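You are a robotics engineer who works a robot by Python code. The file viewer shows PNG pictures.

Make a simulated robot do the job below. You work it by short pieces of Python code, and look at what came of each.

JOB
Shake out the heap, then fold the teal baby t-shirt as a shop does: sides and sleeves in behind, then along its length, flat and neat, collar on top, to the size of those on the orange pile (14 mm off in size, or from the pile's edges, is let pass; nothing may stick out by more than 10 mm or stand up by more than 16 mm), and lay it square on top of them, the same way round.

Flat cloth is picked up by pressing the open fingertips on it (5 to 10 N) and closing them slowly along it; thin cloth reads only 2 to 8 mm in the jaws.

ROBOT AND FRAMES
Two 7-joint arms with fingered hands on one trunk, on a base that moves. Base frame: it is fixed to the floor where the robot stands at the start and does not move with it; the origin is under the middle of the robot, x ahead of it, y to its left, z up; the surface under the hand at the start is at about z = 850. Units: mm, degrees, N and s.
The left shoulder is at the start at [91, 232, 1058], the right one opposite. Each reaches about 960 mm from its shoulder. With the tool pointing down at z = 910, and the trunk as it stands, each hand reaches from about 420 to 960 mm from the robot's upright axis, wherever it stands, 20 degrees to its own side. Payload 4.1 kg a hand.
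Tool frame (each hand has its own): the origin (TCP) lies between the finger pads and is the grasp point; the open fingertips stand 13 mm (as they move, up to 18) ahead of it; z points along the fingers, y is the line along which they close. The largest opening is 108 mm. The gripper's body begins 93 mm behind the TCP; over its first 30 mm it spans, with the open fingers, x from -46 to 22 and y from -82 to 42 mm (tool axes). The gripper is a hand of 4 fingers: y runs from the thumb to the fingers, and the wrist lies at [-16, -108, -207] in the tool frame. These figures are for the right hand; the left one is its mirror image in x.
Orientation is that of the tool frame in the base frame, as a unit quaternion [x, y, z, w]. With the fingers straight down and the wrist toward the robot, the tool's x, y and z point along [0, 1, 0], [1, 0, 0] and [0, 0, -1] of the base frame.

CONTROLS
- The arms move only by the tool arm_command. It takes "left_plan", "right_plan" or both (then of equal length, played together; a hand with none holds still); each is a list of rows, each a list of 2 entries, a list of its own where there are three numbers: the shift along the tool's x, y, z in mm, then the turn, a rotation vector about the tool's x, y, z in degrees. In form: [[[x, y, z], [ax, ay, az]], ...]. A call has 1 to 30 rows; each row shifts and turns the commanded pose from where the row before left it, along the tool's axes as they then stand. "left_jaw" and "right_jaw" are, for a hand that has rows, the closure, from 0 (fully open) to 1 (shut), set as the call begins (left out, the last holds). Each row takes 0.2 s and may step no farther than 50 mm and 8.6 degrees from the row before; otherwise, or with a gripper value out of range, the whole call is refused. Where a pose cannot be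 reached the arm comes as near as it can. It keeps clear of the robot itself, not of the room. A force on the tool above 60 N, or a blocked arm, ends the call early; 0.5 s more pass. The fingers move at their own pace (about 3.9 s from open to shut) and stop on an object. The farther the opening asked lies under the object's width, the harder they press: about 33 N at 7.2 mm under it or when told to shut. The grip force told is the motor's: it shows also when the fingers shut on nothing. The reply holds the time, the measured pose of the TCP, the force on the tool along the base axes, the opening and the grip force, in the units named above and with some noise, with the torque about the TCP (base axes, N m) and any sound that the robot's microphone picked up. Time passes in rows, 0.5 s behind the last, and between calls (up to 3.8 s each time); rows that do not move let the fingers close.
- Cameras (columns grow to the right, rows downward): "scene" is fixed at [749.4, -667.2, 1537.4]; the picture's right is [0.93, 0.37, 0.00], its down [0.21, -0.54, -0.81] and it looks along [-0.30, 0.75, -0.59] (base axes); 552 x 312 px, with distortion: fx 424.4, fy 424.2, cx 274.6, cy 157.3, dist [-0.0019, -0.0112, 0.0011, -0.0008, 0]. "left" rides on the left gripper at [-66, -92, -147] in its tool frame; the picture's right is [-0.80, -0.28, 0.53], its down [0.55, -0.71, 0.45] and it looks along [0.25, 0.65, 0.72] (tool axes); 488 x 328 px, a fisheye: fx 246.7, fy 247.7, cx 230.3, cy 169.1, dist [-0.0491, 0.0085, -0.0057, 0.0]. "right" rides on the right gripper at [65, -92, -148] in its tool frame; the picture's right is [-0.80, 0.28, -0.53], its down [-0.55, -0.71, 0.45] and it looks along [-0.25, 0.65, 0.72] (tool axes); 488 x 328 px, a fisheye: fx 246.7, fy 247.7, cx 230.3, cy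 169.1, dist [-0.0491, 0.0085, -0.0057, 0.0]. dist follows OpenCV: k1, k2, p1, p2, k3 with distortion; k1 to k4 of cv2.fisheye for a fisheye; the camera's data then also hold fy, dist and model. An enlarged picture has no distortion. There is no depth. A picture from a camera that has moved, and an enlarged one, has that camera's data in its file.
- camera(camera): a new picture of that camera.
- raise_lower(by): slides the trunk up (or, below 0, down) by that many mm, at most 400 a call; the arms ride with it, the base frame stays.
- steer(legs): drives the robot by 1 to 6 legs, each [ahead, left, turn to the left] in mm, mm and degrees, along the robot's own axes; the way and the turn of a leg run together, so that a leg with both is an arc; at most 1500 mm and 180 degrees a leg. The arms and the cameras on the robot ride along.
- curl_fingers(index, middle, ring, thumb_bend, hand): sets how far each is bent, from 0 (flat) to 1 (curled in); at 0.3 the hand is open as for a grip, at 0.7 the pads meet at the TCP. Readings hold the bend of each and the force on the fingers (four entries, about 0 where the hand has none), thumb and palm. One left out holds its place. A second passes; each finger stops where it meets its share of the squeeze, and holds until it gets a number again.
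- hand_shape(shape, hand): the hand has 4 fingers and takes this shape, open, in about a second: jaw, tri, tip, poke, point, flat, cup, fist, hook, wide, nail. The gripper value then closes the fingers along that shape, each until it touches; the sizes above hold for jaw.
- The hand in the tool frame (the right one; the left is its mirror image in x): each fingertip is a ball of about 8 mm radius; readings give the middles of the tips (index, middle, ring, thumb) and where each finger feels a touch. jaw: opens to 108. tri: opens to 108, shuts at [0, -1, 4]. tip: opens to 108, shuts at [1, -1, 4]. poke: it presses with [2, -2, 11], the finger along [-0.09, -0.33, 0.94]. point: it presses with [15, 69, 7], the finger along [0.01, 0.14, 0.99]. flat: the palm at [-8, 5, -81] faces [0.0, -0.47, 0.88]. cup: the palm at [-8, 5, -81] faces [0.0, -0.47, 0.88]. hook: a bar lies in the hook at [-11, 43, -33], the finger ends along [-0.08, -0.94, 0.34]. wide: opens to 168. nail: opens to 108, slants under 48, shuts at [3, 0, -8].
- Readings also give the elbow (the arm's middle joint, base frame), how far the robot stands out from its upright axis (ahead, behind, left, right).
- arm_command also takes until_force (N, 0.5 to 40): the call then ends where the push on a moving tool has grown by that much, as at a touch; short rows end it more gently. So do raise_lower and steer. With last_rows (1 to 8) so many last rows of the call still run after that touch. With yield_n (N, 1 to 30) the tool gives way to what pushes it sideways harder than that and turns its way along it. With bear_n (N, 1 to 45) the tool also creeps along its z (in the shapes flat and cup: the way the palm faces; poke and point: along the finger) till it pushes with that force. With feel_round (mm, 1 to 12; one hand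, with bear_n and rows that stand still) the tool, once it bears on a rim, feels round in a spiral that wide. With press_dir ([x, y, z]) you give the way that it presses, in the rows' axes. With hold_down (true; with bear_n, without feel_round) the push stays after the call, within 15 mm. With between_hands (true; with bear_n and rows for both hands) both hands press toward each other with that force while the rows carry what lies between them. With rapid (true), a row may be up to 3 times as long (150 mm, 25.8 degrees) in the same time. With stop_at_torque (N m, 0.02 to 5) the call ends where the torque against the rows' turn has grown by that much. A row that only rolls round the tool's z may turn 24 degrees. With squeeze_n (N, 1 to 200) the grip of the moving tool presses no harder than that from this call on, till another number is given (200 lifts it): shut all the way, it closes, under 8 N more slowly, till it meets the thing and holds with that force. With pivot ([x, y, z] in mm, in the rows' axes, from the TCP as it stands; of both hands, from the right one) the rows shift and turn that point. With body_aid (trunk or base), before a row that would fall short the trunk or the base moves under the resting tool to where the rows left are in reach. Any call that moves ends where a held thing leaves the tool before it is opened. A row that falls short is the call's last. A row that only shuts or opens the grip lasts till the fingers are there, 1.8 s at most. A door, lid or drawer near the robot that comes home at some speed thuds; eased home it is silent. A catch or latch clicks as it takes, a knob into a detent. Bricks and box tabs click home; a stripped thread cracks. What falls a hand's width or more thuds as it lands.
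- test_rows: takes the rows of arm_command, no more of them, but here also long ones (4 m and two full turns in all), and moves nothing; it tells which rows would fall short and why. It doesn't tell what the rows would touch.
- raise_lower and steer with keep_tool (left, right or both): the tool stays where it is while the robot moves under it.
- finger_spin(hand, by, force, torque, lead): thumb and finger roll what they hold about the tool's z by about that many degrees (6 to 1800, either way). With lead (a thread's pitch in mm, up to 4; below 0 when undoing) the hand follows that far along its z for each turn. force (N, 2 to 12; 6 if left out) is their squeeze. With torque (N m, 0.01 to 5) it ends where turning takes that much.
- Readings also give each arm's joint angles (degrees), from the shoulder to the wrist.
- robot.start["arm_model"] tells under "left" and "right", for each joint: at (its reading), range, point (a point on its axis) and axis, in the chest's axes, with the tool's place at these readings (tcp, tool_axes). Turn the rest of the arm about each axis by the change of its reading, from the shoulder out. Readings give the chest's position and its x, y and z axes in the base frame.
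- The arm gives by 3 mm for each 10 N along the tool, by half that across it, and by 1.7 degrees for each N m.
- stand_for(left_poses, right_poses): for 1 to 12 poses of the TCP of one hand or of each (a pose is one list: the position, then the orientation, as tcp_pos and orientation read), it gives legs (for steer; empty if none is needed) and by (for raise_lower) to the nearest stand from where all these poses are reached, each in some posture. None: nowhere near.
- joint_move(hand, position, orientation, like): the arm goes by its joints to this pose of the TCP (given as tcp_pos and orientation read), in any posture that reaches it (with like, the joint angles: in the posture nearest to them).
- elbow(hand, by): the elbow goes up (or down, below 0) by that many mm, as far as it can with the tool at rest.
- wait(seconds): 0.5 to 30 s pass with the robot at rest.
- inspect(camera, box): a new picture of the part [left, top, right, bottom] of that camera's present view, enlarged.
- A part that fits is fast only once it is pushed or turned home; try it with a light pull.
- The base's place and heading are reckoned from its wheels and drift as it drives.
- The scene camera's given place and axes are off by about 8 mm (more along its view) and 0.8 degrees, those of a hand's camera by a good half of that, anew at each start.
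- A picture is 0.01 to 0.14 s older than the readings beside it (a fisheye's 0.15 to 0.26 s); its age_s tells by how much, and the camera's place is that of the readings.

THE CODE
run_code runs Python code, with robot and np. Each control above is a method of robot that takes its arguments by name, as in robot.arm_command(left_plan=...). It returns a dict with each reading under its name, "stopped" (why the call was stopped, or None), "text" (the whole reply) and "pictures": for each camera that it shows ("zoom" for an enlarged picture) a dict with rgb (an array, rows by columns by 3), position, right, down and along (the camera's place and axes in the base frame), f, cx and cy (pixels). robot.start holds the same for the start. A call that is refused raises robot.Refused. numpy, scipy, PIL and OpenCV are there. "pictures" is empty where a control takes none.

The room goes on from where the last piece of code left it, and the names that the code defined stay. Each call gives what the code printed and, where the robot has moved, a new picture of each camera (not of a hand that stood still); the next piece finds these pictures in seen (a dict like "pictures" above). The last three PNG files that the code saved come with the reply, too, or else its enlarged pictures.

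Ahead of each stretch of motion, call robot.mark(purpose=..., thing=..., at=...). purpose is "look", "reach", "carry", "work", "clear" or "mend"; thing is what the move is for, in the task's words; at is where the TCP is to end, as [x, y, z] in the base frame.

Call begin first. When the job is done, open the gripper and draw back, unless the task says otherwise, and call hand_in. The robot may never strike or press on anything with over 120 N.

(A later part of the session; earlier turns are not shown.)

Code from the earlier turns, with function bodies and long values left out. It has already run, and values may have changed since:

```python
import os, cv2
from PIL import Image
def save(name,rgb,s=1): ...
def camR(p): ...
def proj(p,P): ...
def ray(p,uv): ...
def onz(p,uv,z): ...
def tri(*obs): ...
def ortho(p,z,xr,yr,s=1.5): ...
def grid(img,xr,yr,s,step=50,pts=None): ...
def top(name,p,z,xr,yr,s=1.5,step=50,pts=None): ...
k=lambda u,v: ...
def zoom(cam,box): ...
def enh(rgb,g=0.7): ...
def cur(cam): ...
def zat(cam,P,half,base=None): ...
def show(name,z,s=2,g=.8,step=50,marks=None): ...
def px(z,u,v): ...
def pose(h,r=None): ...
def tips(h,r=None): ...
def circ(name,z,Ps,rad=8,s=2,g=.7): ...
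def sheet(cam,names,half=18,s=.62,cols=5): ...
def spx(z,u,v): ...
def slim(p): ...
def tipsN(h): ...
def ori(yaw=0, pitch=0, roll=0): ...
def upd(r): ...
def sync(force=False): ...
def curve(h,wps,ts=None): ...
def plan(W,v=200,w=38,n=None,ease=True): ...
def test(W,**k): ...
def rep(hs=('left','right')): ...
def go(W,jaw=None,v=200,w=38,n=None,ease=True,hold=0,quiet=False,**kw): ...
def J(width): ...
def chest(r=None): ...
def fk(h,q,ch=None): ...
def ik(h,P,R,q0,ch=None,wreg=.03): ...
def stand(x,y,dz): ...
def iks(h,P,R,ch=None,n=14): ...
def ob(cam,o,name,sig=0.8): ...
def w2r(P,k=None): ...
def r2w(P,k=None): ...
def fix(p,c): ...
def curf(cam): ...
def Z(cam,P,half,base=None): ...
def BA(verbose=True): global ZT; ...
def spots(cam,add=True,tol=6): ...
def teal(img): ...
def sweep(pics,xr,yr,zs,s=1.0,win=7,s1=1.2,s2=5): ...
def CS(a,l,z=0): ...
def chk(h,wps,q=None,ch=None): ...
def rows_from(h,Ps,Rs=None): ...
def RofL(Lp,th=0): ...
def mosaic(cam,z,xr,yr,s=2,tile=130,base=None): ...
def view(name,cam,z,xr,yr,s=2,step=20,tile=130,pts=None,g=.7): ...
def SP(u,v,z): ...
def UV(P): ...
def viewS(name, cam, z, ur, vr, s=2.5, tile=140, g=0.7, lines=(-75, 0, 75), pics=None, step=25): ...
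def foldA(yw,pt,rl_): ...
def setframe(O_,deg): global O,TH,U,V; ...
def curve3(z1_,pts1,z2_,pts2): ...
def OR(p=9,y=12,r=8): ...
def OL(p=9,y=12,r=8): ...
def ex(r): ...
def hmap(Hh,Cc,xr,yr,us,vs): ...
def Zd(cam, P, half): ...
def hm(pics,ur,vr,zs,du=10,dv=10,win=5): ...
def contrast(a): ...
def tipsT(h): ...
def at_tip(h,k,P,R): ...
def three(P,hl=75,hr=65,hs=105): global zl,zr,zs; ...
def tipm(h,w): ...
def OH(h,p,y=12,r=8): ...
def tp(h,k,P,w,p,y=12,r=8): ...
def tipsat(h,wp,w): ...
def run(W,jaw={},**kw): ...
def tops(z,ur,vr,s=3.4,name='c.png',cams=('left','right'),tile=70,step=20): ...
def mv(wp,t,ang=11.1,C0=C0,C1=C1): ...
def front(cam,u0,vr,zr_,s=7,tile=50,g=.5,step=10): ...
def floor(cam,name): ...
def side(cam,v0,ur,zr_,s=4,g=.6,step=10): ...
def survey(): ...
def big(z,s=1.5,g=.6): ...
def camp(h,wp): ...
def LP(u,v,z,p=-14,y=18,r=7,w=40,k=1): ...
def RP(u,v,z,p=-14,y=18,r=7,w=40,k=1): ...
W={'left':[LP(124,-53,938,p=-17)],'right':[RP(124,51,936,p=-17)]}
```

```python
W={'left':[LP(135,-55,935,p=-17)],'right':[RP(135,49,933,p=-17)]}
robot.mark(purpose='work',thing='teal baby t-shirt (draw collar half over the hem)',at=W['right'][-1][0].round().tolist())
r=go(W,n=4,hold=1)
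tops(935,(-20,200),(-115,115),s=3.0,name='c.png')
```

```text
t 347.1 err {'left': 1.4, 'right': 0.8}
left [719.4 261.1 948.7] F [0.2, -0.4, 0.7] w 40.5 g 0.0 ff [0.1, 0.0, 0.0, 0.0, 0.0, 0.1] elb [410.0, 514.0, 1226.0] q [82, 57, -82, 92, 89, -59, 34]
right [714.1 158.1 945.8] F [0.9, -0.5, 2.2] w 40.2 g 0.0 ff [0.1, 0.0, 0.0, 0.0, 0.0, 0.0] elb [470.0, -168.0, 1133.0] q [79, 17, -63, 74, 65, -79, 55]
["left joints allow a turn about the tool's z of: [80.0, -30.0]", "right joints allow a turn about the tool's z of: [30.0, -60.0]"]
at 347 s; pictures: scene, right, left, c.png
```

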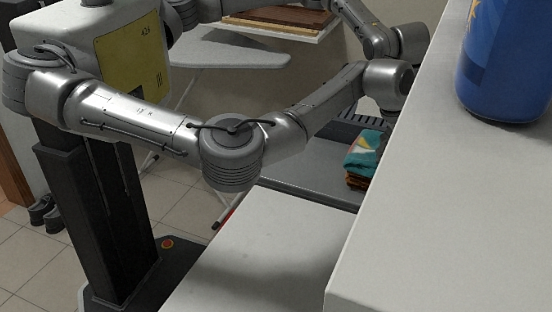

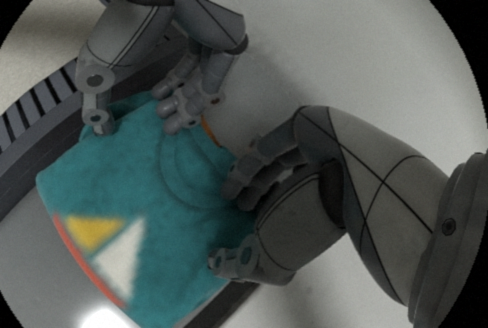

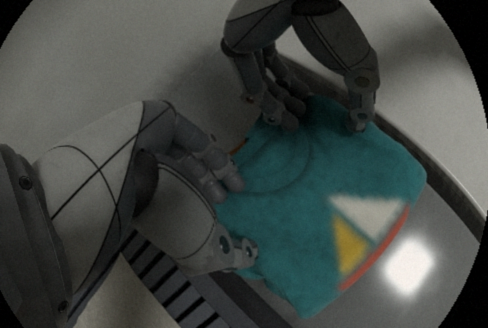

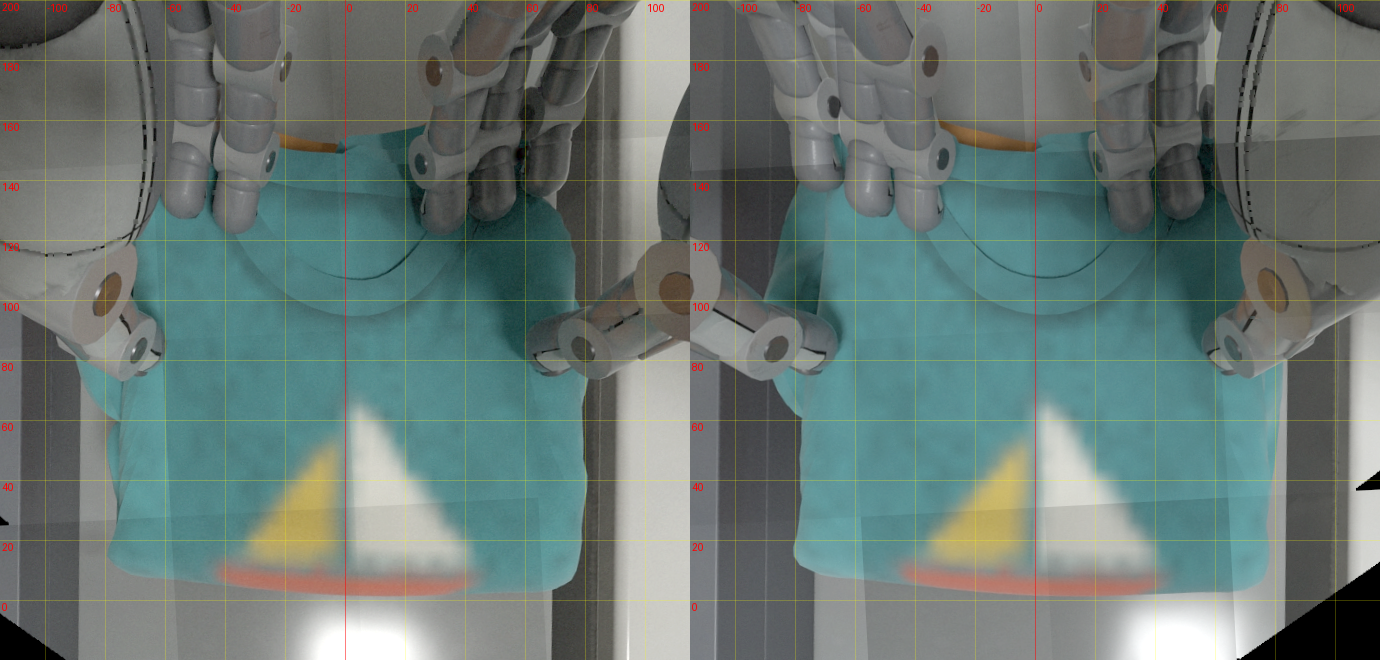

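```python
W={'left':[LP(136,-55,929,p=-18),LP(143,-56,927,p=-19)],'right':[RP(136,49,927,p=-18),RP(143,48,925,p=-19)]}
robot.mark(purpose='work',thing='teal baby t-shirt (draw collar half over the hem)',at=W['right'][-1][0].round().tolist())
r=go(W,n=5,hold=2)
print([UV(t) for t in tips('left')],[UV(t) for t in tips('right')])
tops(935,(-20,200),(-115,115),s=3.0,name='c.png')
```

```text
t 348.8 err {'left': 1.1, 'right': 0.4}
left [727.2 261.9 941.7] F [-0.2, 0.6, 0.6] w 40.5 g 0.0 ff [0.0, 0.0, 0.0, 0.0, 0.0, 0.0] elb [419.0, 503.0, 1222.0] q [82, 55, -82, 88, 91, -61, 31]
right [721.9 158.5 939.4] F [-0.2, 0.7, 1.4] w 39.6 g 0.0 ff [0.1, 0.0, 0.0, 0.0, 0.0, 0.1] elb [470.0, -153.0, 1135.0] q [80, 15, -63, 68, 67, -79, 52]
["left joints allow a turn about the tool's z of: [70.0, -20.0]", "right joints allow a turn about the tool's z of: [30.0, -60.0]"]
[(136.8, -38.5, 930.7), (142.0, -55.2, 928.1), (149.8, -71.5, 929.4), (91.6, -66.4, 947.5)] [(137.4, 30.8, 927.8), (142.1, 48.7, 925.6), (149.9, 65.1, 926.4), (90.4, 59.4, 945.8)]
at 349 s; pictures: scene, right, left, c.png
```

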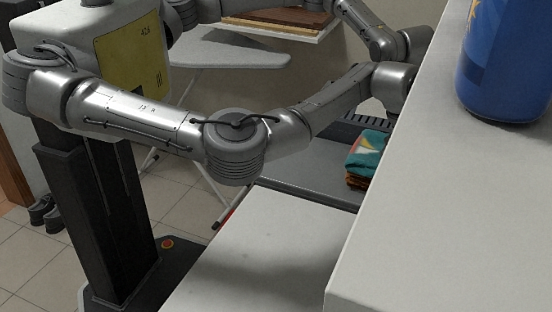

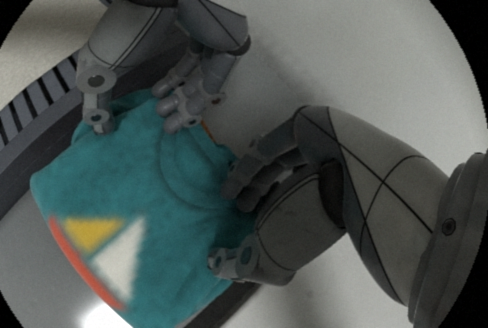

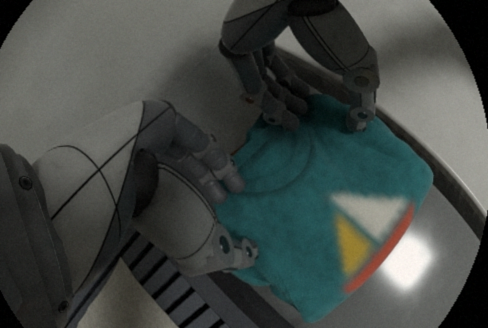

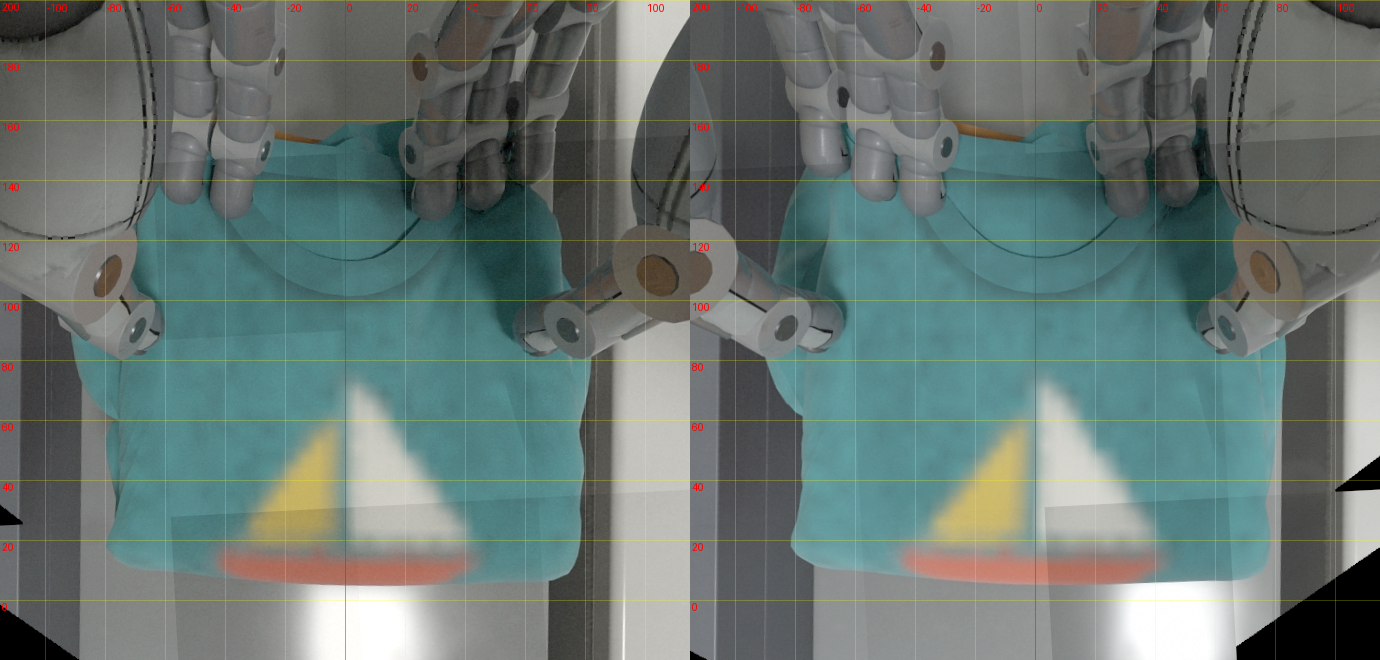

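```python
W={'left':[LP(143,-56,912,p=-14)],'right':[RP(143,48,910,p=-14)]}
robot.mark(purpose='work',thing='teal baby t-shirt (press the shoulders flat)',at=W['right'][-1][0].round().tolist())
r=go(W,n=4,hold=2,until_force=10)
print([UV(t) for t in tips('left')],[UV(t) for t in tips('right')])
tops(925,(-20,200),(-115,115),s=3.0,name='c.png')
```

```text
STOPPED: stopped in row 4 (right hand): the force on the tool changed by as much as was asked; the commanded pose now lies on the row's line, as far along as the tool got
t 350.3 err {'left': 12.5, 'right': 15.0}
left [726.8 261.7 936.2] F [-0.2, 0.6, 2.7] w 39.9 g 0.0 ff [0.0, 0.0, 0.1, 0.0, 0.1, 0.1] elb [412.0, 514.0, 1217.0] q [81, 57, -82, 92, 87, -57, 34]
right [722.8 158.2 936.6] F [1.0, -0.3, 6.3] w 39.6 g 0.0 ff [0.1, 0.0, 0.0, 0.0, 0.0, 0.0] elb [469.0, -165.0, 1127.0] q [78, 16, -64, 72, 63, -77, 55]
["left joints allow a turn about the tool's z of: [70.0, -30.0]", "right joints allow a turn about the tool's z of: [30.0, -70.0]", "stopped in row 4 (right hand): the force on the tool changed by as much as was asked; the commanded pose now lies on the row's line, as far along as the tool got"]
[(137.1, -38.1, 926.8), (142.4, -54.8, 924.0), (150.0, -71.1, 925.4), (90.9, -66.2, 940.4)] [(137.9, 32.3, 926.8), (143.2, 48.4, 924.9), (151.4, 65.4, 925.3), (90.9, 59.6, 941.3)]
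at 350 s; pictures: scene, right, left, c.png
```

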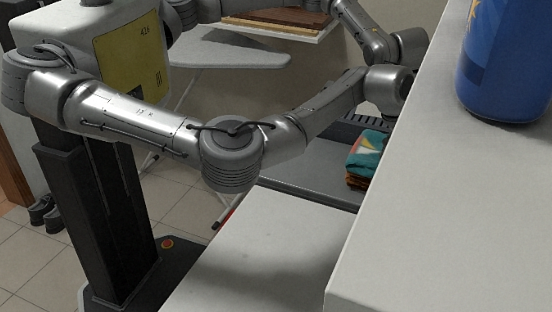

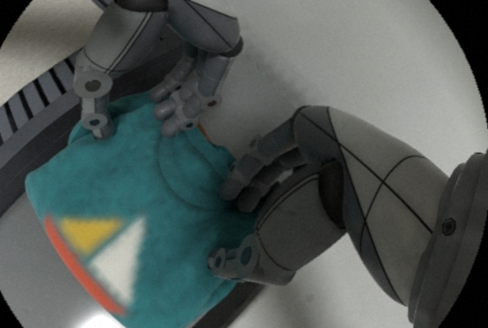

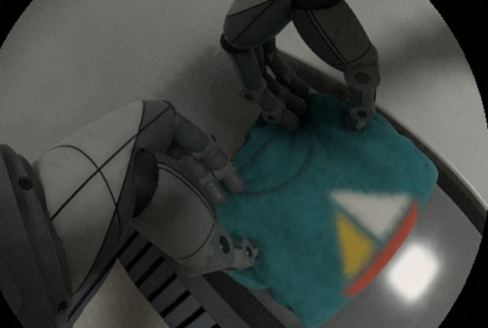

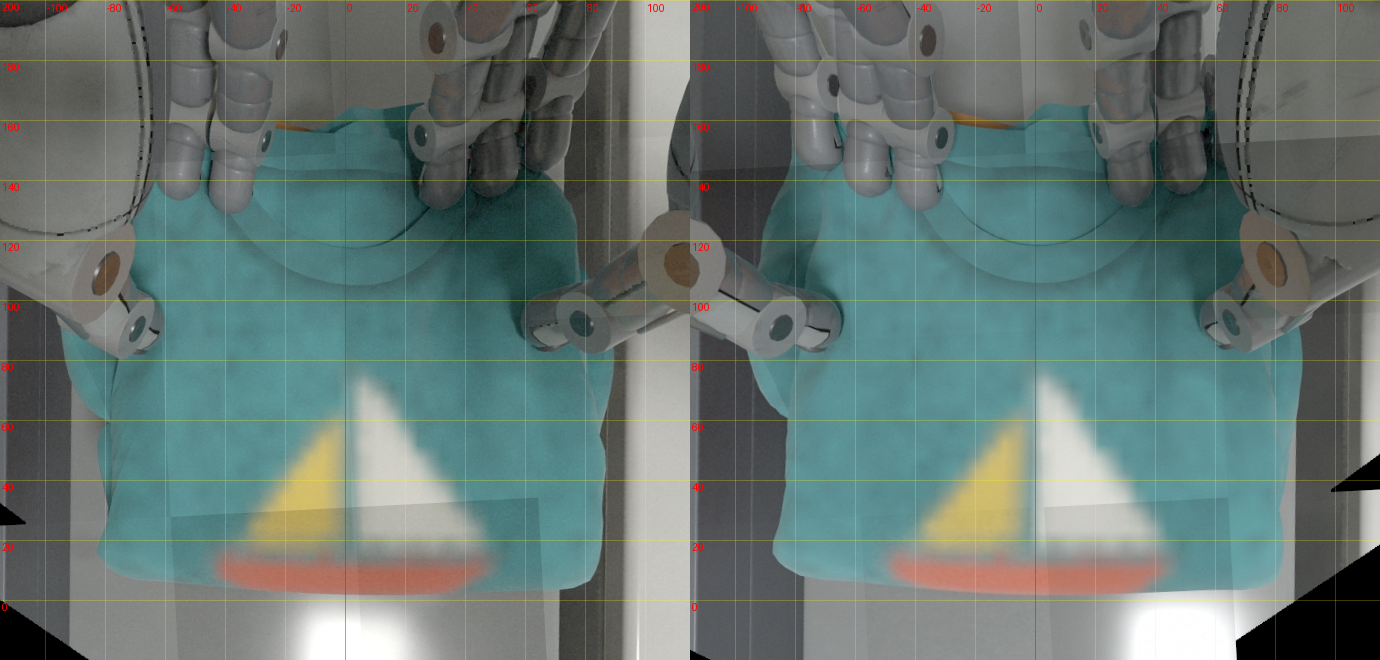

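```python
FT=np.array([10,114,-21.])
def FP(h,u,v,z,slope,y,r=0,T=None):
    T=FT*( [1,1,1] if h=='left' else [-1,1,1]) if T is None else T
    R=OH(h,28-slope,y,r); return (SP(u,v,z)-R.apply(T),R)
sync(True)
for sl,y in ((50,80),(40,80),(50,65),(35,65),(30,85)):
    W={'left':[LP(135,-60,975,p=-14,y=25),FP('left',88,-105,975,sl,y),FP('left',88,-65,927,sl,y)]}
    print(sl,y,UV(W['left'][-1][0]),UV(camp('left',W['left'][-1])),end=' '); test(W)
print(robot.start['arm_model']['left'].keys() if isinstance(robot.start['arm_model']['left'],dict) else [j.get('range') for j in robot.start['arm_model']['left']])
```

```text
50 80 (58.4, -175.1, 950.2) (-11.8, -193.4, 1121.0) 12 rows: every row is in reach
left fingertips at the last pose, as now bent (base frame): [[670.0, 360.0, 934.0], [688.0, 363.0, 934.0], [705.0, 362.0, 937.0], [674.0, 412.0, 955.0]]
40 80 (58.0, -177.4, 930.2) (-17.3, -224.4, 1093.1) 12 rows: every row is in reach
left fingertips at the last pose, as now bent (base frame): [[670.0, 361.0, 918.0], [688.0, 363.0, 918.0], [705.0, 363.0, 922.0], [673.0, 415.0, 930.0]]
50 65 (30.9, -163.7, 950.2) (-41.7, -163.2, 1121.0) 10 rows: every row is in reach
left fingertips at the last pose, as now bent (base frame): [[649.0, 350.0, 933.0], [665.0, 357.0, 934.0], [682.0, 361.0, 937.0], [639.0, 400.0, 955.0]]
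35 65 (30.0, -165.6, 920.0) (-60.8, -204.3, 1077.2) 10 rows: every row is in reach
left fingertips at the last pose, as now bent (base frame): [[649.0, 349.0, 910.0], [666.0, 356.0, 910.0], [682.0, 361.0, 914.0], [638.0, 404.0, 917.0]]
30 85 (68.0, -178.4, 910.0) (-5.3, -259.1, 1060.1) 12 rows: every row is in reach
left fingertips at the last pose, as now bent (base frame): [[678.0, 360.0, 902.0], [696.0, 361.0, 902.0], [713.0, 361.0, 907.0], [686.0, 416.0, 905.0]]
dict_keys(['at', 'range', 'point', 'axis', 'slides', 'tcp', 'tool_axes'])
at 350 s; pictures: scene
```

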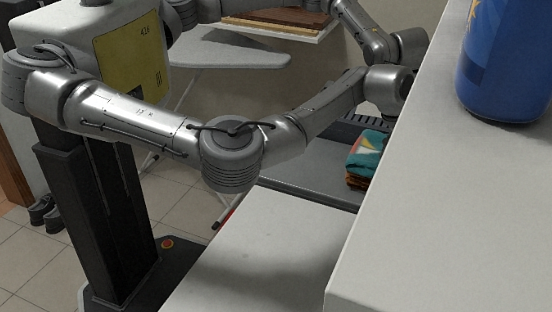

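```python
W={'left':[LP(142,-56,965,p=-14,y=20),FP('left',88,-112,985,45,82)]}
robot.mark(purpose='reach',thing='teal baby t-shirt (left bulge)',at=W['left'][-1][0].round().tolist())
r=go(W,v=170,w=36)
r=upd(robot.hand_shape(shape='flat',hand='left')); rep()
p,R=pose('left'); print([R.inv().apply(t-p).round(1) for t in tips('left')],[UV(t) for t in tips('left')])
three(SP(88,-60,930),90,90,150)
```

```text
t 353.0 err {'left': 2.8}
left [680.6 433.9 995.7] F [0.9, -0.5, -1.6] w 40.8 g 0.0 ff [0.1, 0.1, 0.1, 0.0, 0.1, 0.0] elb [357.0, 575.0, 1234.0] q [77, 69, -68, 84, 112, -79, -54]
["left joints allow a turn about the tool's z of: [120.0, -210.0]"]
left [680.6 433.8 996. ] F [0.9, -0.3, -1.4] w 103.8 g 0.1 ff [0.0, 0.0, 0.0, 0.0, 0.1, 0.0] elb [357.0, 574.0, 1234.0] q [77, 69, -68, 84, 112, -79, -54]
right [722.  158.6 936.5] F [-0.1, -0.5, 7.0] w 39.9 g 0.0 ff [0.1, 0.0, 0.0, 0.0, 0.0, 0.1] elb [469.0, -168.0, 1125.0] q [78, 17, -64, 74, 62, -76, 56]
[array([-13.7,  98.5, -20.2]), array([ 10.9, 107.2, -13.4]), array([ 33.7, 100.7, -20.4]), array([-13.8,  51.4, -26.8])] [(61.7, -123.4, 987.0), (87.0, -120.6, 978.1), (108.9, -128.0, 986.7), (55.4, -166.2, 1006.9)]
at 354 s; pictures: scene, left, a.png, b.png
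```

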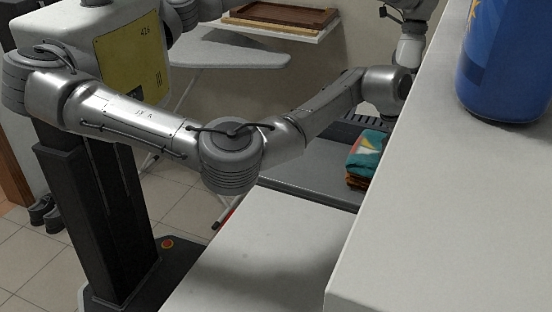

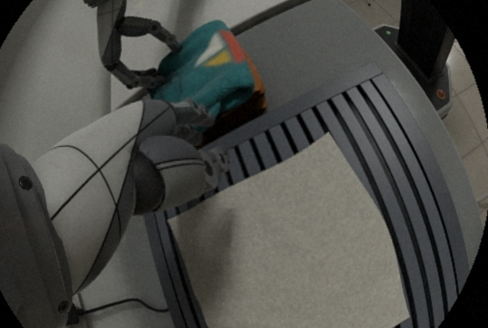

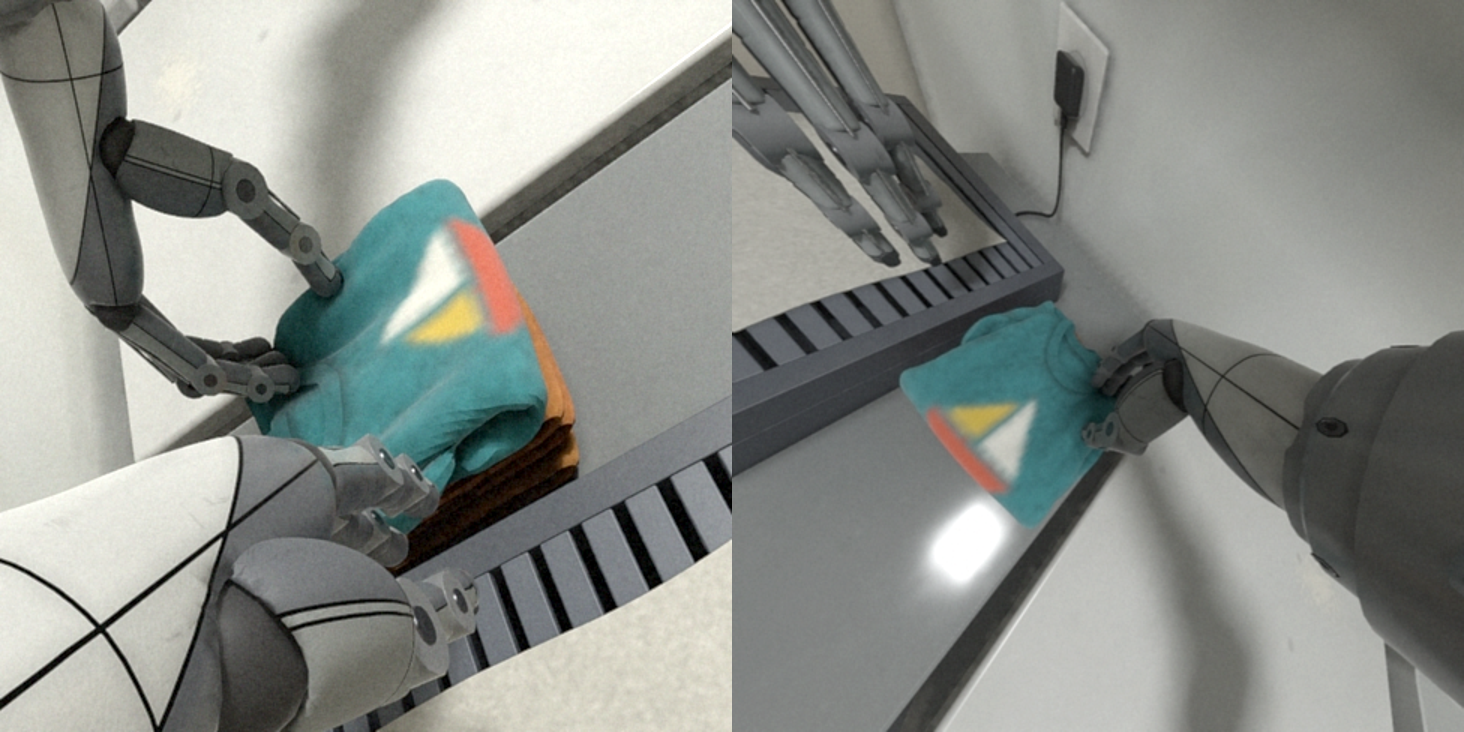

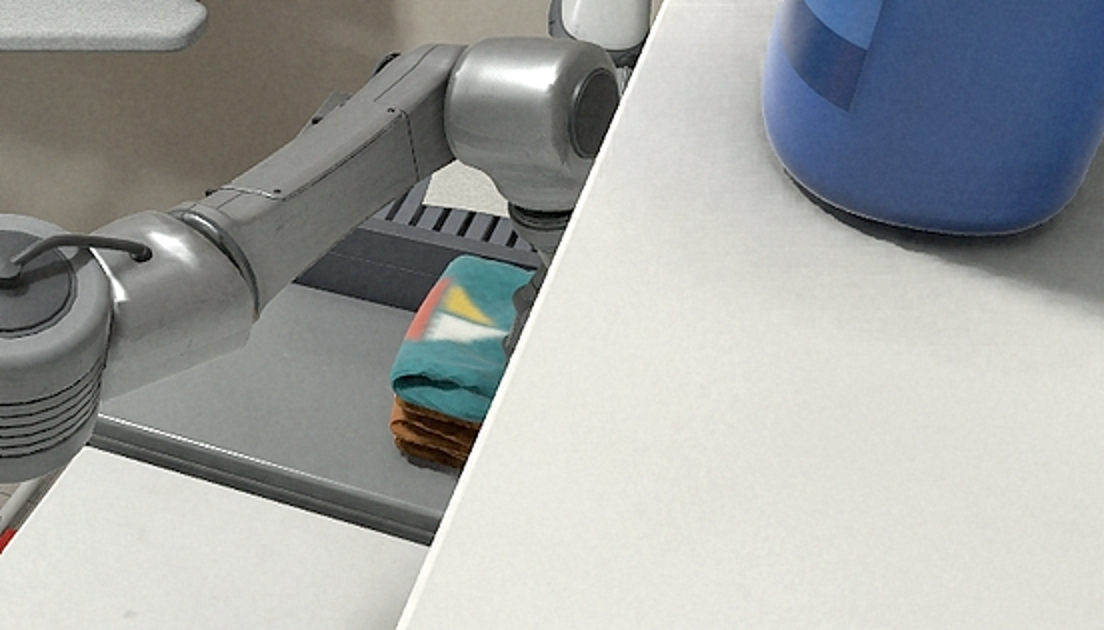

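```python
r=robot.camera(camera='left'); 
try: upd(r)
except Exception as e: print(e)
p,R=pose('left'); print([R.inv().apply(t-p).round(1) for t in tips('left')],[UV(t) for t in tips('left')]); print(r['text'][:300])
a=side('left',-78,(-15,120),(880,965),s=7); Image.fromarray(a).save('a.png')
viewS('c.png','right',935,(-20,200),(-115,115),s=4,tile=70,step=20,g=.6);
```

```text
[array([-13.7,  98.5, -20.2]), array([ 10.9, 107.2, -13.4]), array([ 33.7, 100.7, -20.4]), array([-13.8,  51.4, -26.8])] [(61.7, -123.4, 987.0), (87.0, -120.6, 978.1), (108.9, -128.0, 986.7), (55.4, -166.2, 1006.9)]
taken
at 354 s; pictures: a.png, c.png
```

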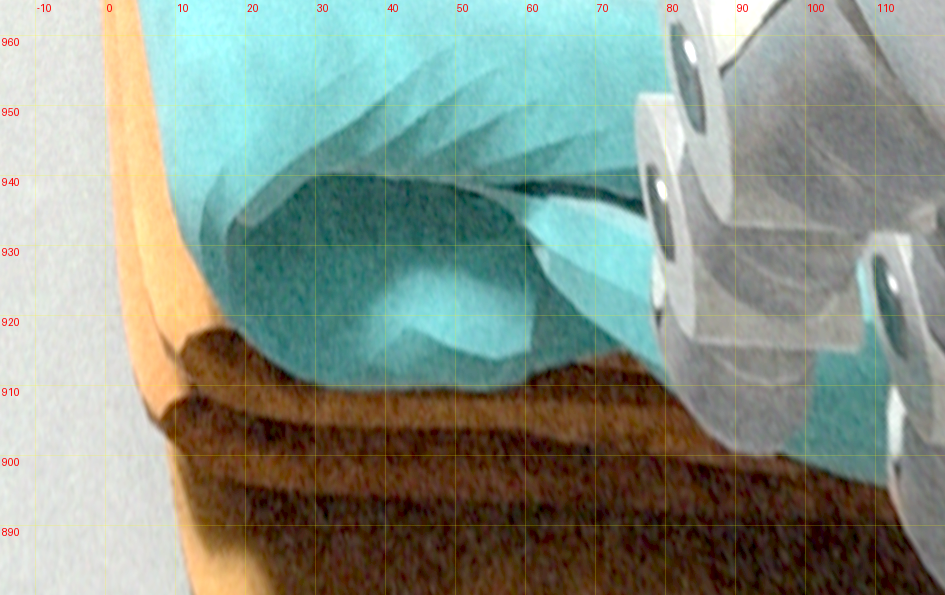

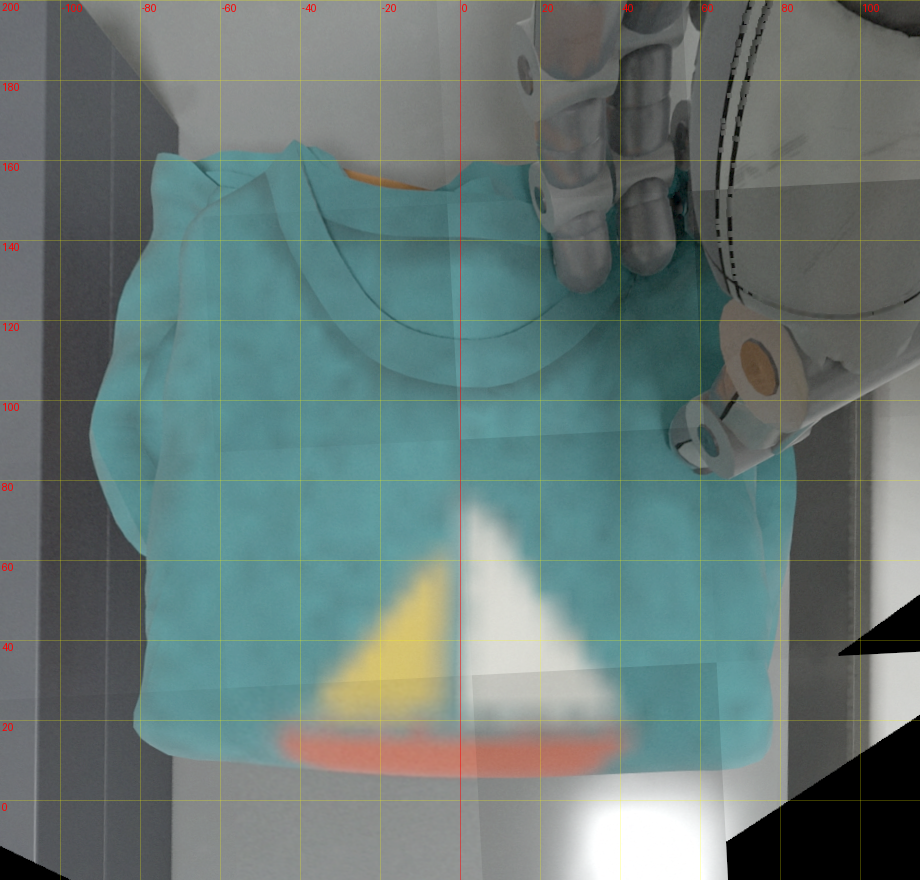

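```python
FT=np.array([10.9,107.2,-13.4])
W={'left':[FP('left',95,-114,950,38,85),FP('left',95,-104,936,36,86)]}
robot.mark(purpose='reach',thing='teal baby t-shirt (left bulge)',at=W['left'][-1][0].round().tolist())
r=go(W,v=90,w=20)
p,R=pose('left'); print([R.inv().apply(t-p).round(1) for t in tips('left')],[UV(t) for t in tips('left')])
three(SP(88,-70,930),70,70,150); os.remove('b.png')
viewS('c.png','right',935,(-20,200),(-125,115),s=4,tile=70,step=20,g=.6);
```

```text
t 355.3 err {'left': 2.8}
left [695.1 420.1 935. ] F [0.3, 0.5, -1.2] w 0.0 g 0.1 ff [0.0, 0.0, 0.0, 0.0, 0.0, 0.0] elb [369.0, 565.0, 1195.0] q [71, 64, -66, 76, 117, -75, -66]
["left joints allow a turn about the tool's z of: [110.0, -210.0]"]
[array([-11.5, 104. , -25.5]), array([ 11.2, 114.9, -21.4]), array([ 34.9, 104.9, -26.2]), array([-14.5,  52.4, -30.3])] [(72.8, -104.5, 945.9), (96.2, -96.0, 940.4), (119.1, -107.0, 946.6), (65.9, -154.6, 957.8)]
at 355 s; pictures: scene, left, a.png, c.png
```

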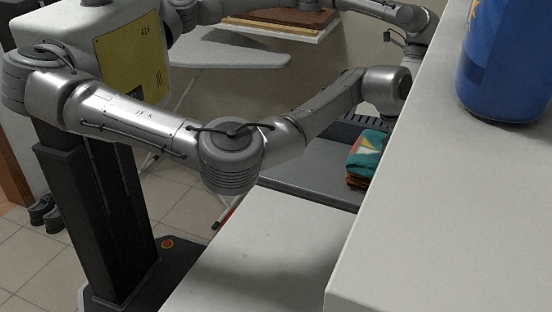

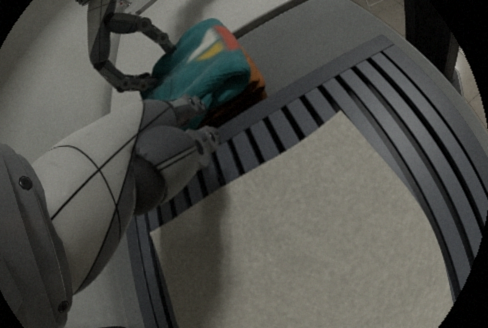

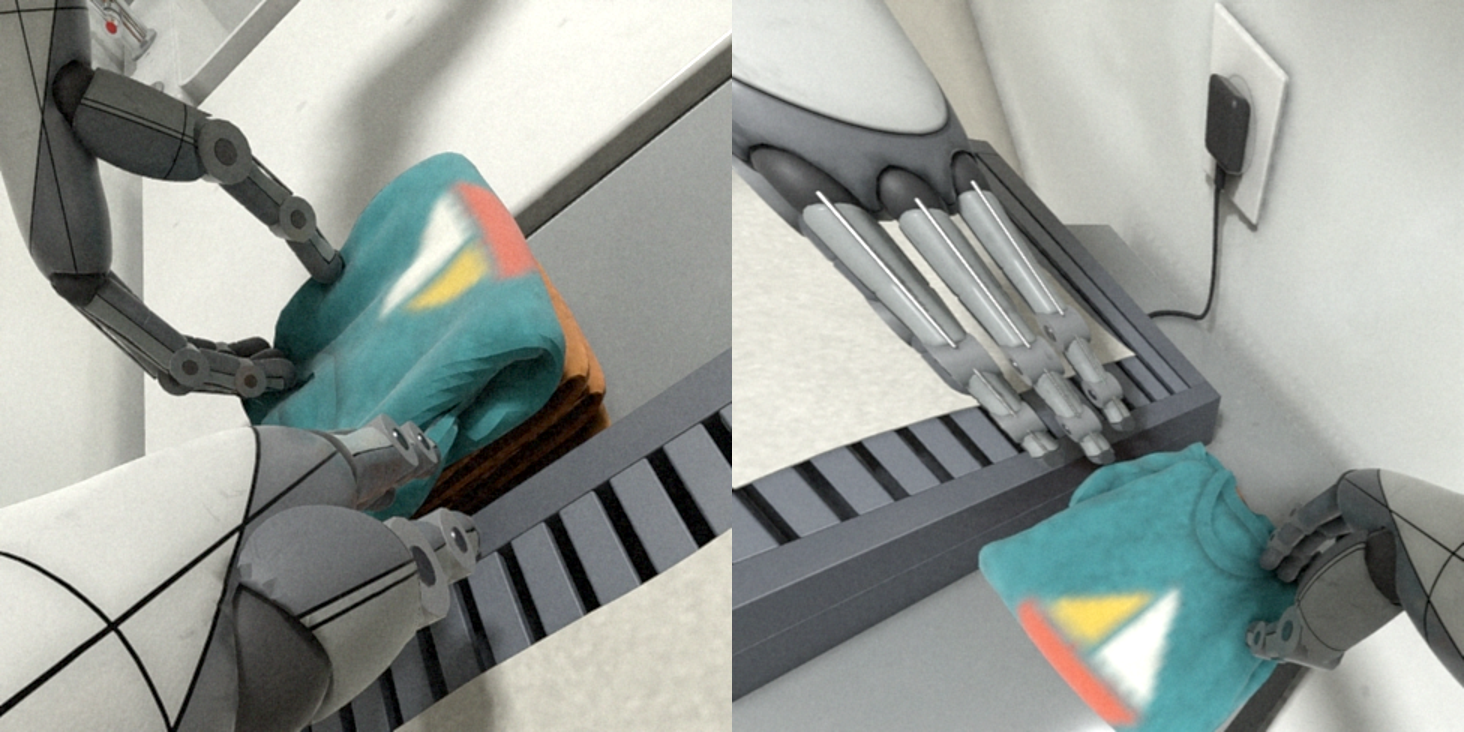

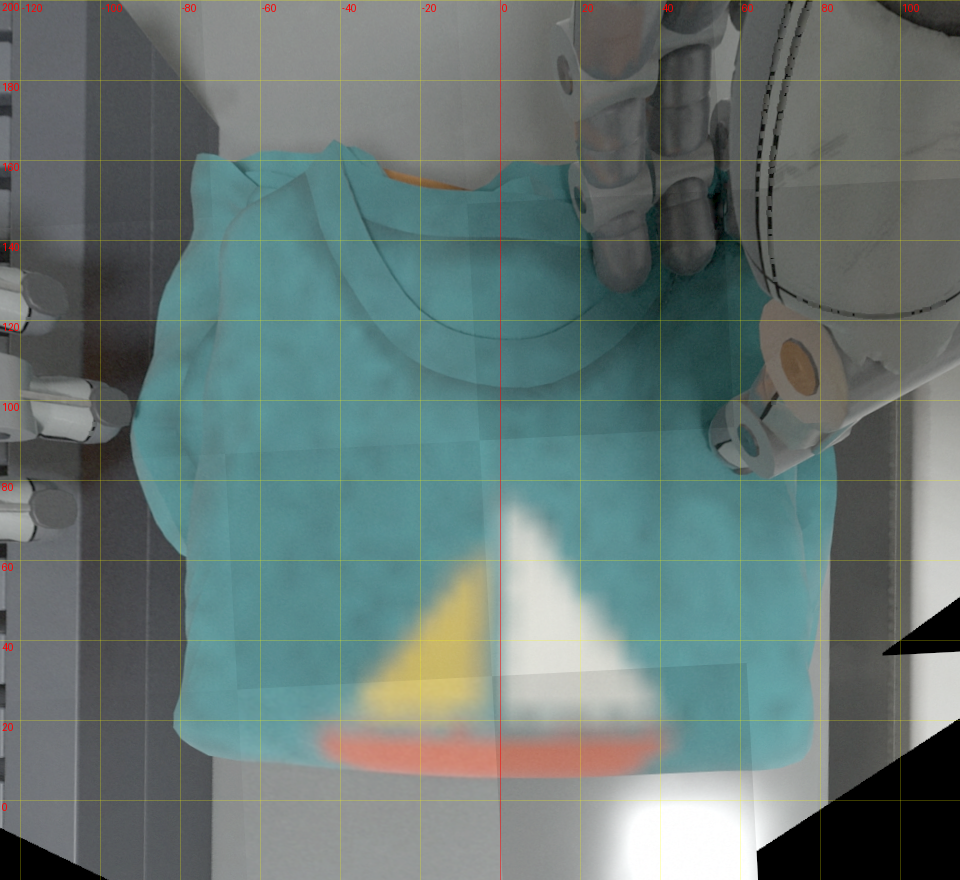

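```python
FT=np.array([11.2,114.9,-21.4])
W={'left':[FP('left',96,-92,933,36,88),FP('left',97,-78,929,34,90),FP('left',98,-63,926,32,90)]}
robot.mark(purpose='work',thing='teal baby t-shirt (tuck the left bulge in)',at=W['left'][-1][0].round().tolist())
r=go(W,v=35,w=20,hold=1)
print([UV(t) for t in tips('left')]); rep()
three(SP(88,-70,930),70,70,150); os.remove('b.png')
viewS('c.png','right',935,(-20,200),(-125,115),s=4,tile=70,step=20,g=.6);
```

```text
t 357.5 err {'left': 2.3}
left [703.8 387.5 910.4] F [0.1, 1.2, -0.4] w 0.0 g 0.0 ff [0.0, 0.1, 0.1, 0.0, 0.0, 0.0] elb [385.0, 548.0, 1172.0] q [69, 60, -64, 72, 118, -75, -71]
["left joints allow a turn about the tool's z of: [110.0, -220.0]"]
[(75.1, -74.0, 928.9), (97.8, -63.4, 924.2), (121.5, -73.1, 929.9), (71.9, -125.2, 937.0)]
left [703.8 387.5 910.4] F [0.1, 1.2, -0.4] w 0.0 g 0.0 ff [0.0, 0.1, 0.1, 0.0, 0.0, 0.0] elb [385.0, 548.0, 1172.0] q [69, 60, -64, 72, 118, -75, -71]
right [722.  158.8 936.5] F [0.1, -0.5, 7.0] w 39.9 g 0.1 ff [0.1, 0.1, 0.0, 0.0, 0.1, 0.1] elb [469.0, -168.0, 1125.0] q [78, 17, -64, 74, 62, -76, 56]
at 358 s; pictures: scene, left, a.png, c.png
```

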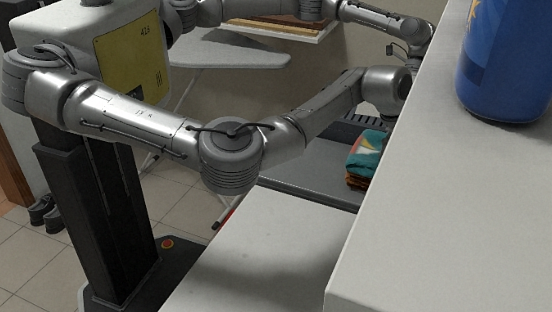

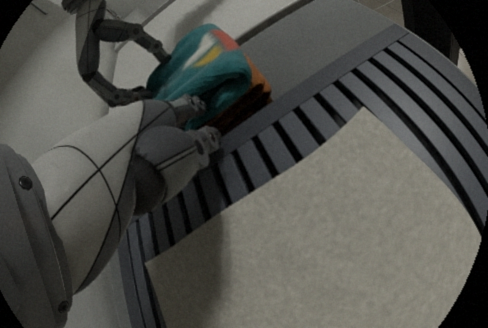

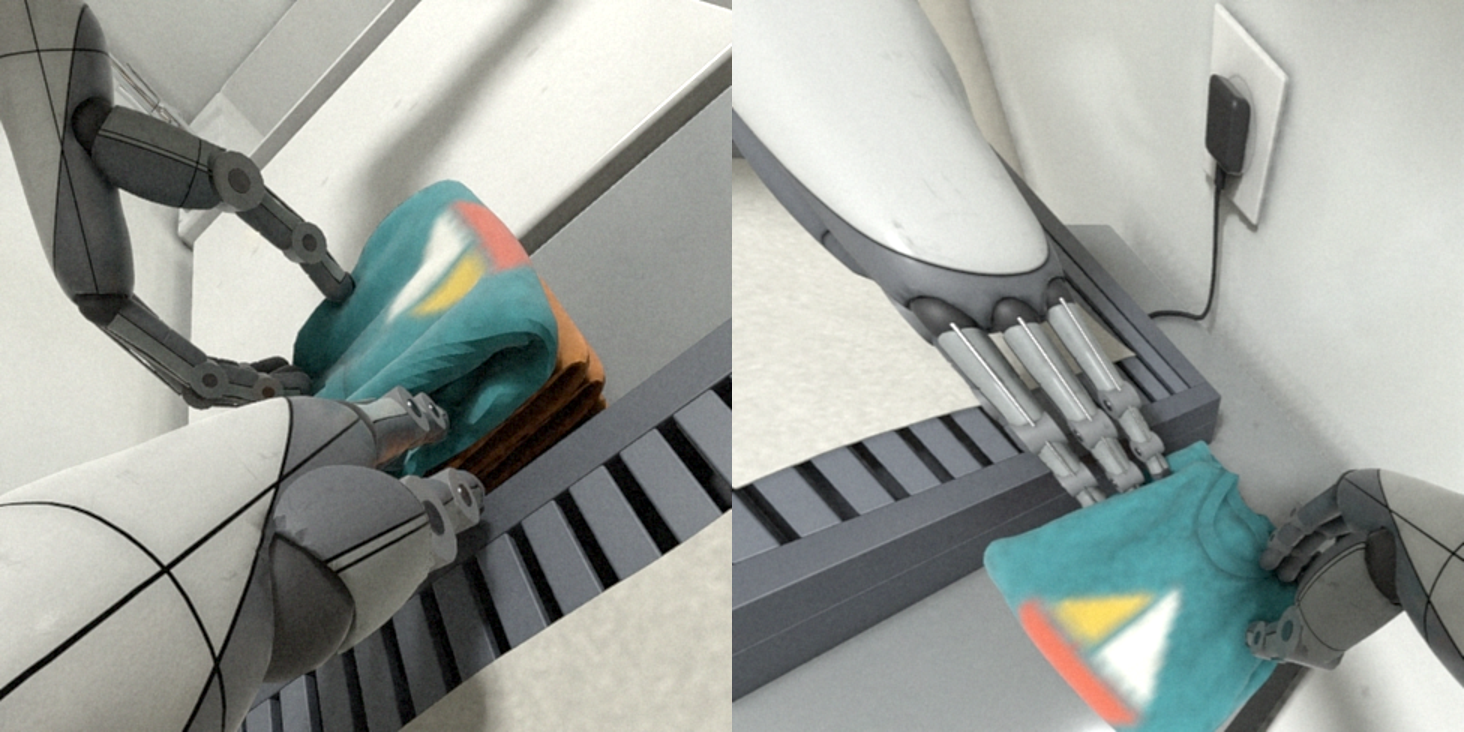

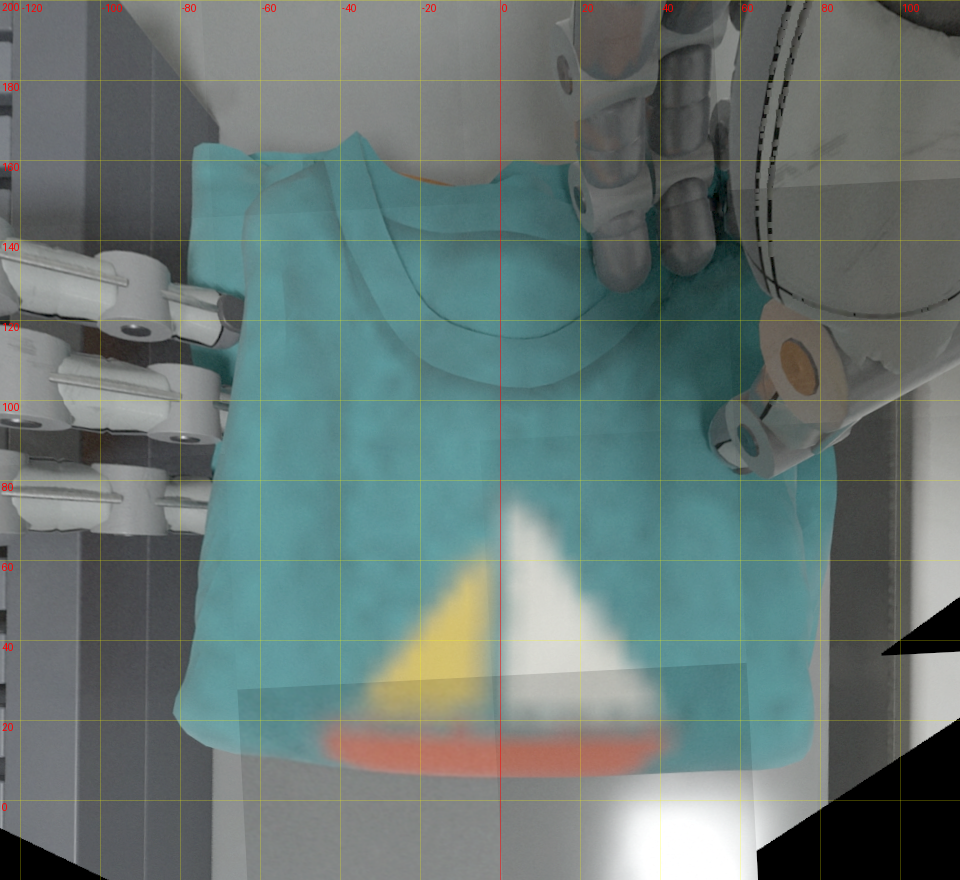

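```python
zl=Z('left',SP(70,-78,915),35); zr=Z('right',SP(115,-78,920),45)
Image.fromarray(np.hstack([show(None,zl,1.5),show(None,zr,1.5)])).save('a.png'); zl['s']=zr['s']=1.5
print(UV(zl['position']),UV(zr['position']))
tops(915,(0,190),(-115,-30),s=5,name='c.png',tile=50,step=10)
```

```text
(23.7, -262.5, 1065.6) (56.1, 19.0, 1107.1)
at 358 s; pictures: a.png, c.png
```

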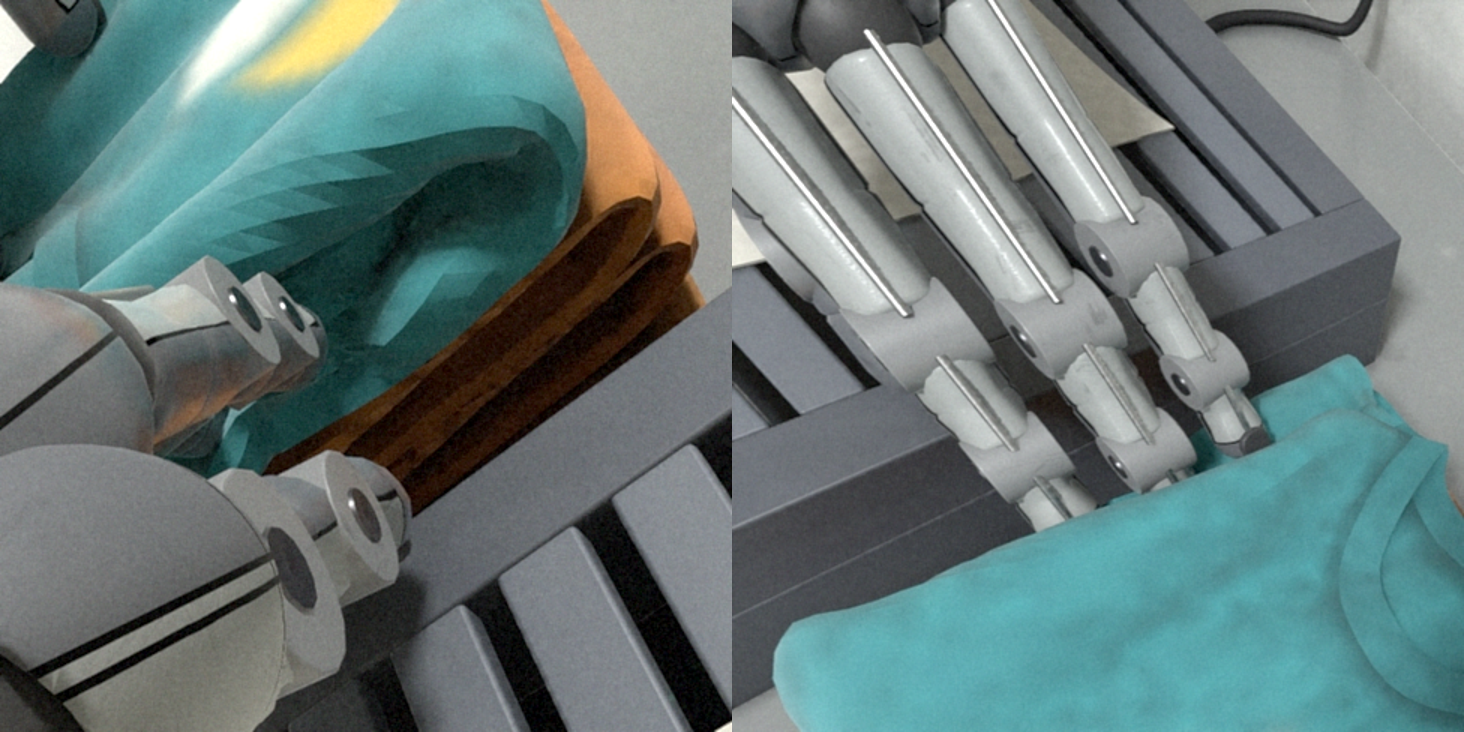

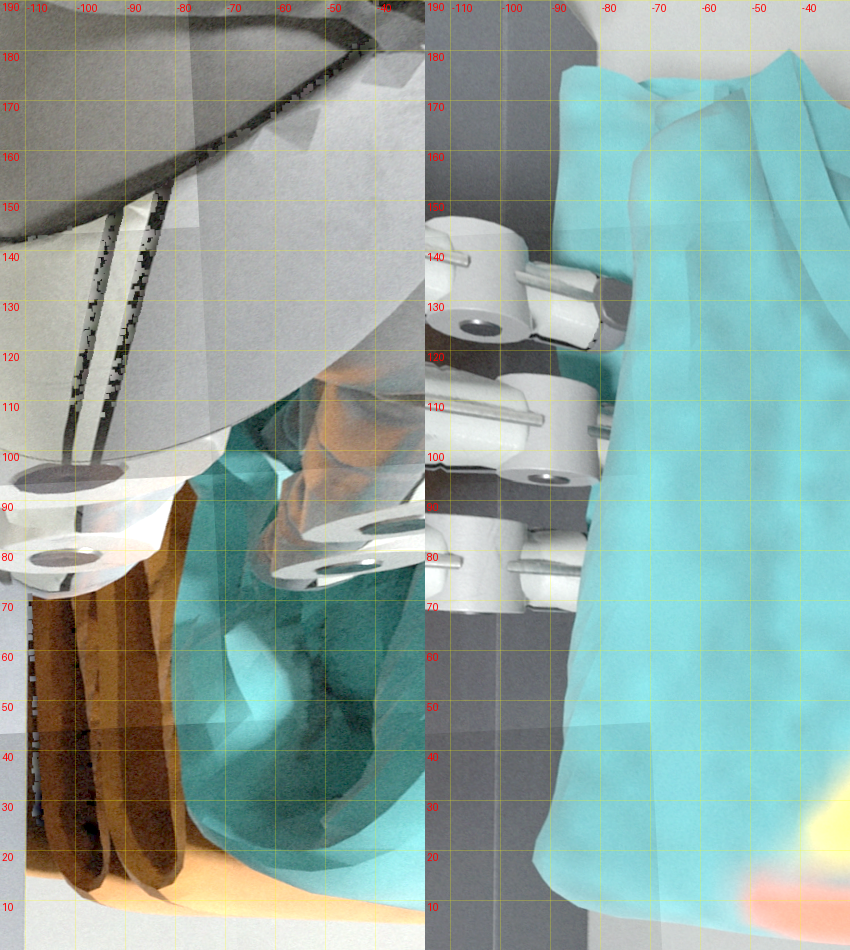

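```python
W={'left':[FP('left',103,-55,923,34,100)]}
test(W)
robot.mark(purpose='work',thing='teal baby t-shirt (tuck the left bulge in)',at=W['left'][-1][0].round().tolist())
r=go(W,v=35,w=15,hold=2)
print([UV(t) for t in tips('left')])
viewS('a.png','right',925,(-20,200),(-125,115),s=3,tile=70,step=20,g=.6);
```

```text
2 rows: every row is in reach
left fingertips at the last pose, as now bent (base frame): [[694.0, 278.0, 926.0], [715.0, 262.0, 920.0], [739.0, 266.0, 927.0], [703.0, 327.0, 936.0]]
t 359.4 err {'left': 1.8}
left [729.2 378.3 911.9] F [-0.4, 0.5, -1.2] w 0.0 g 0.1 ff [0.1, 0.0, 0.0, 0.0, 0.1, 0.1] elb [419.0, 502.0, 1173.0] q [73, 52, -66, 59, 118, -84, -83]
["left joints allow a turn about the tool's z of: [30.0, -230.0]"]
[(82.5, -69.2, 926.9), (103.0, -52.5, 925.8), (128.0, -60.2, 927.8), (88.3, -119.9, 936.7)]
at 360 s; pictures: scene, left, a.png
```

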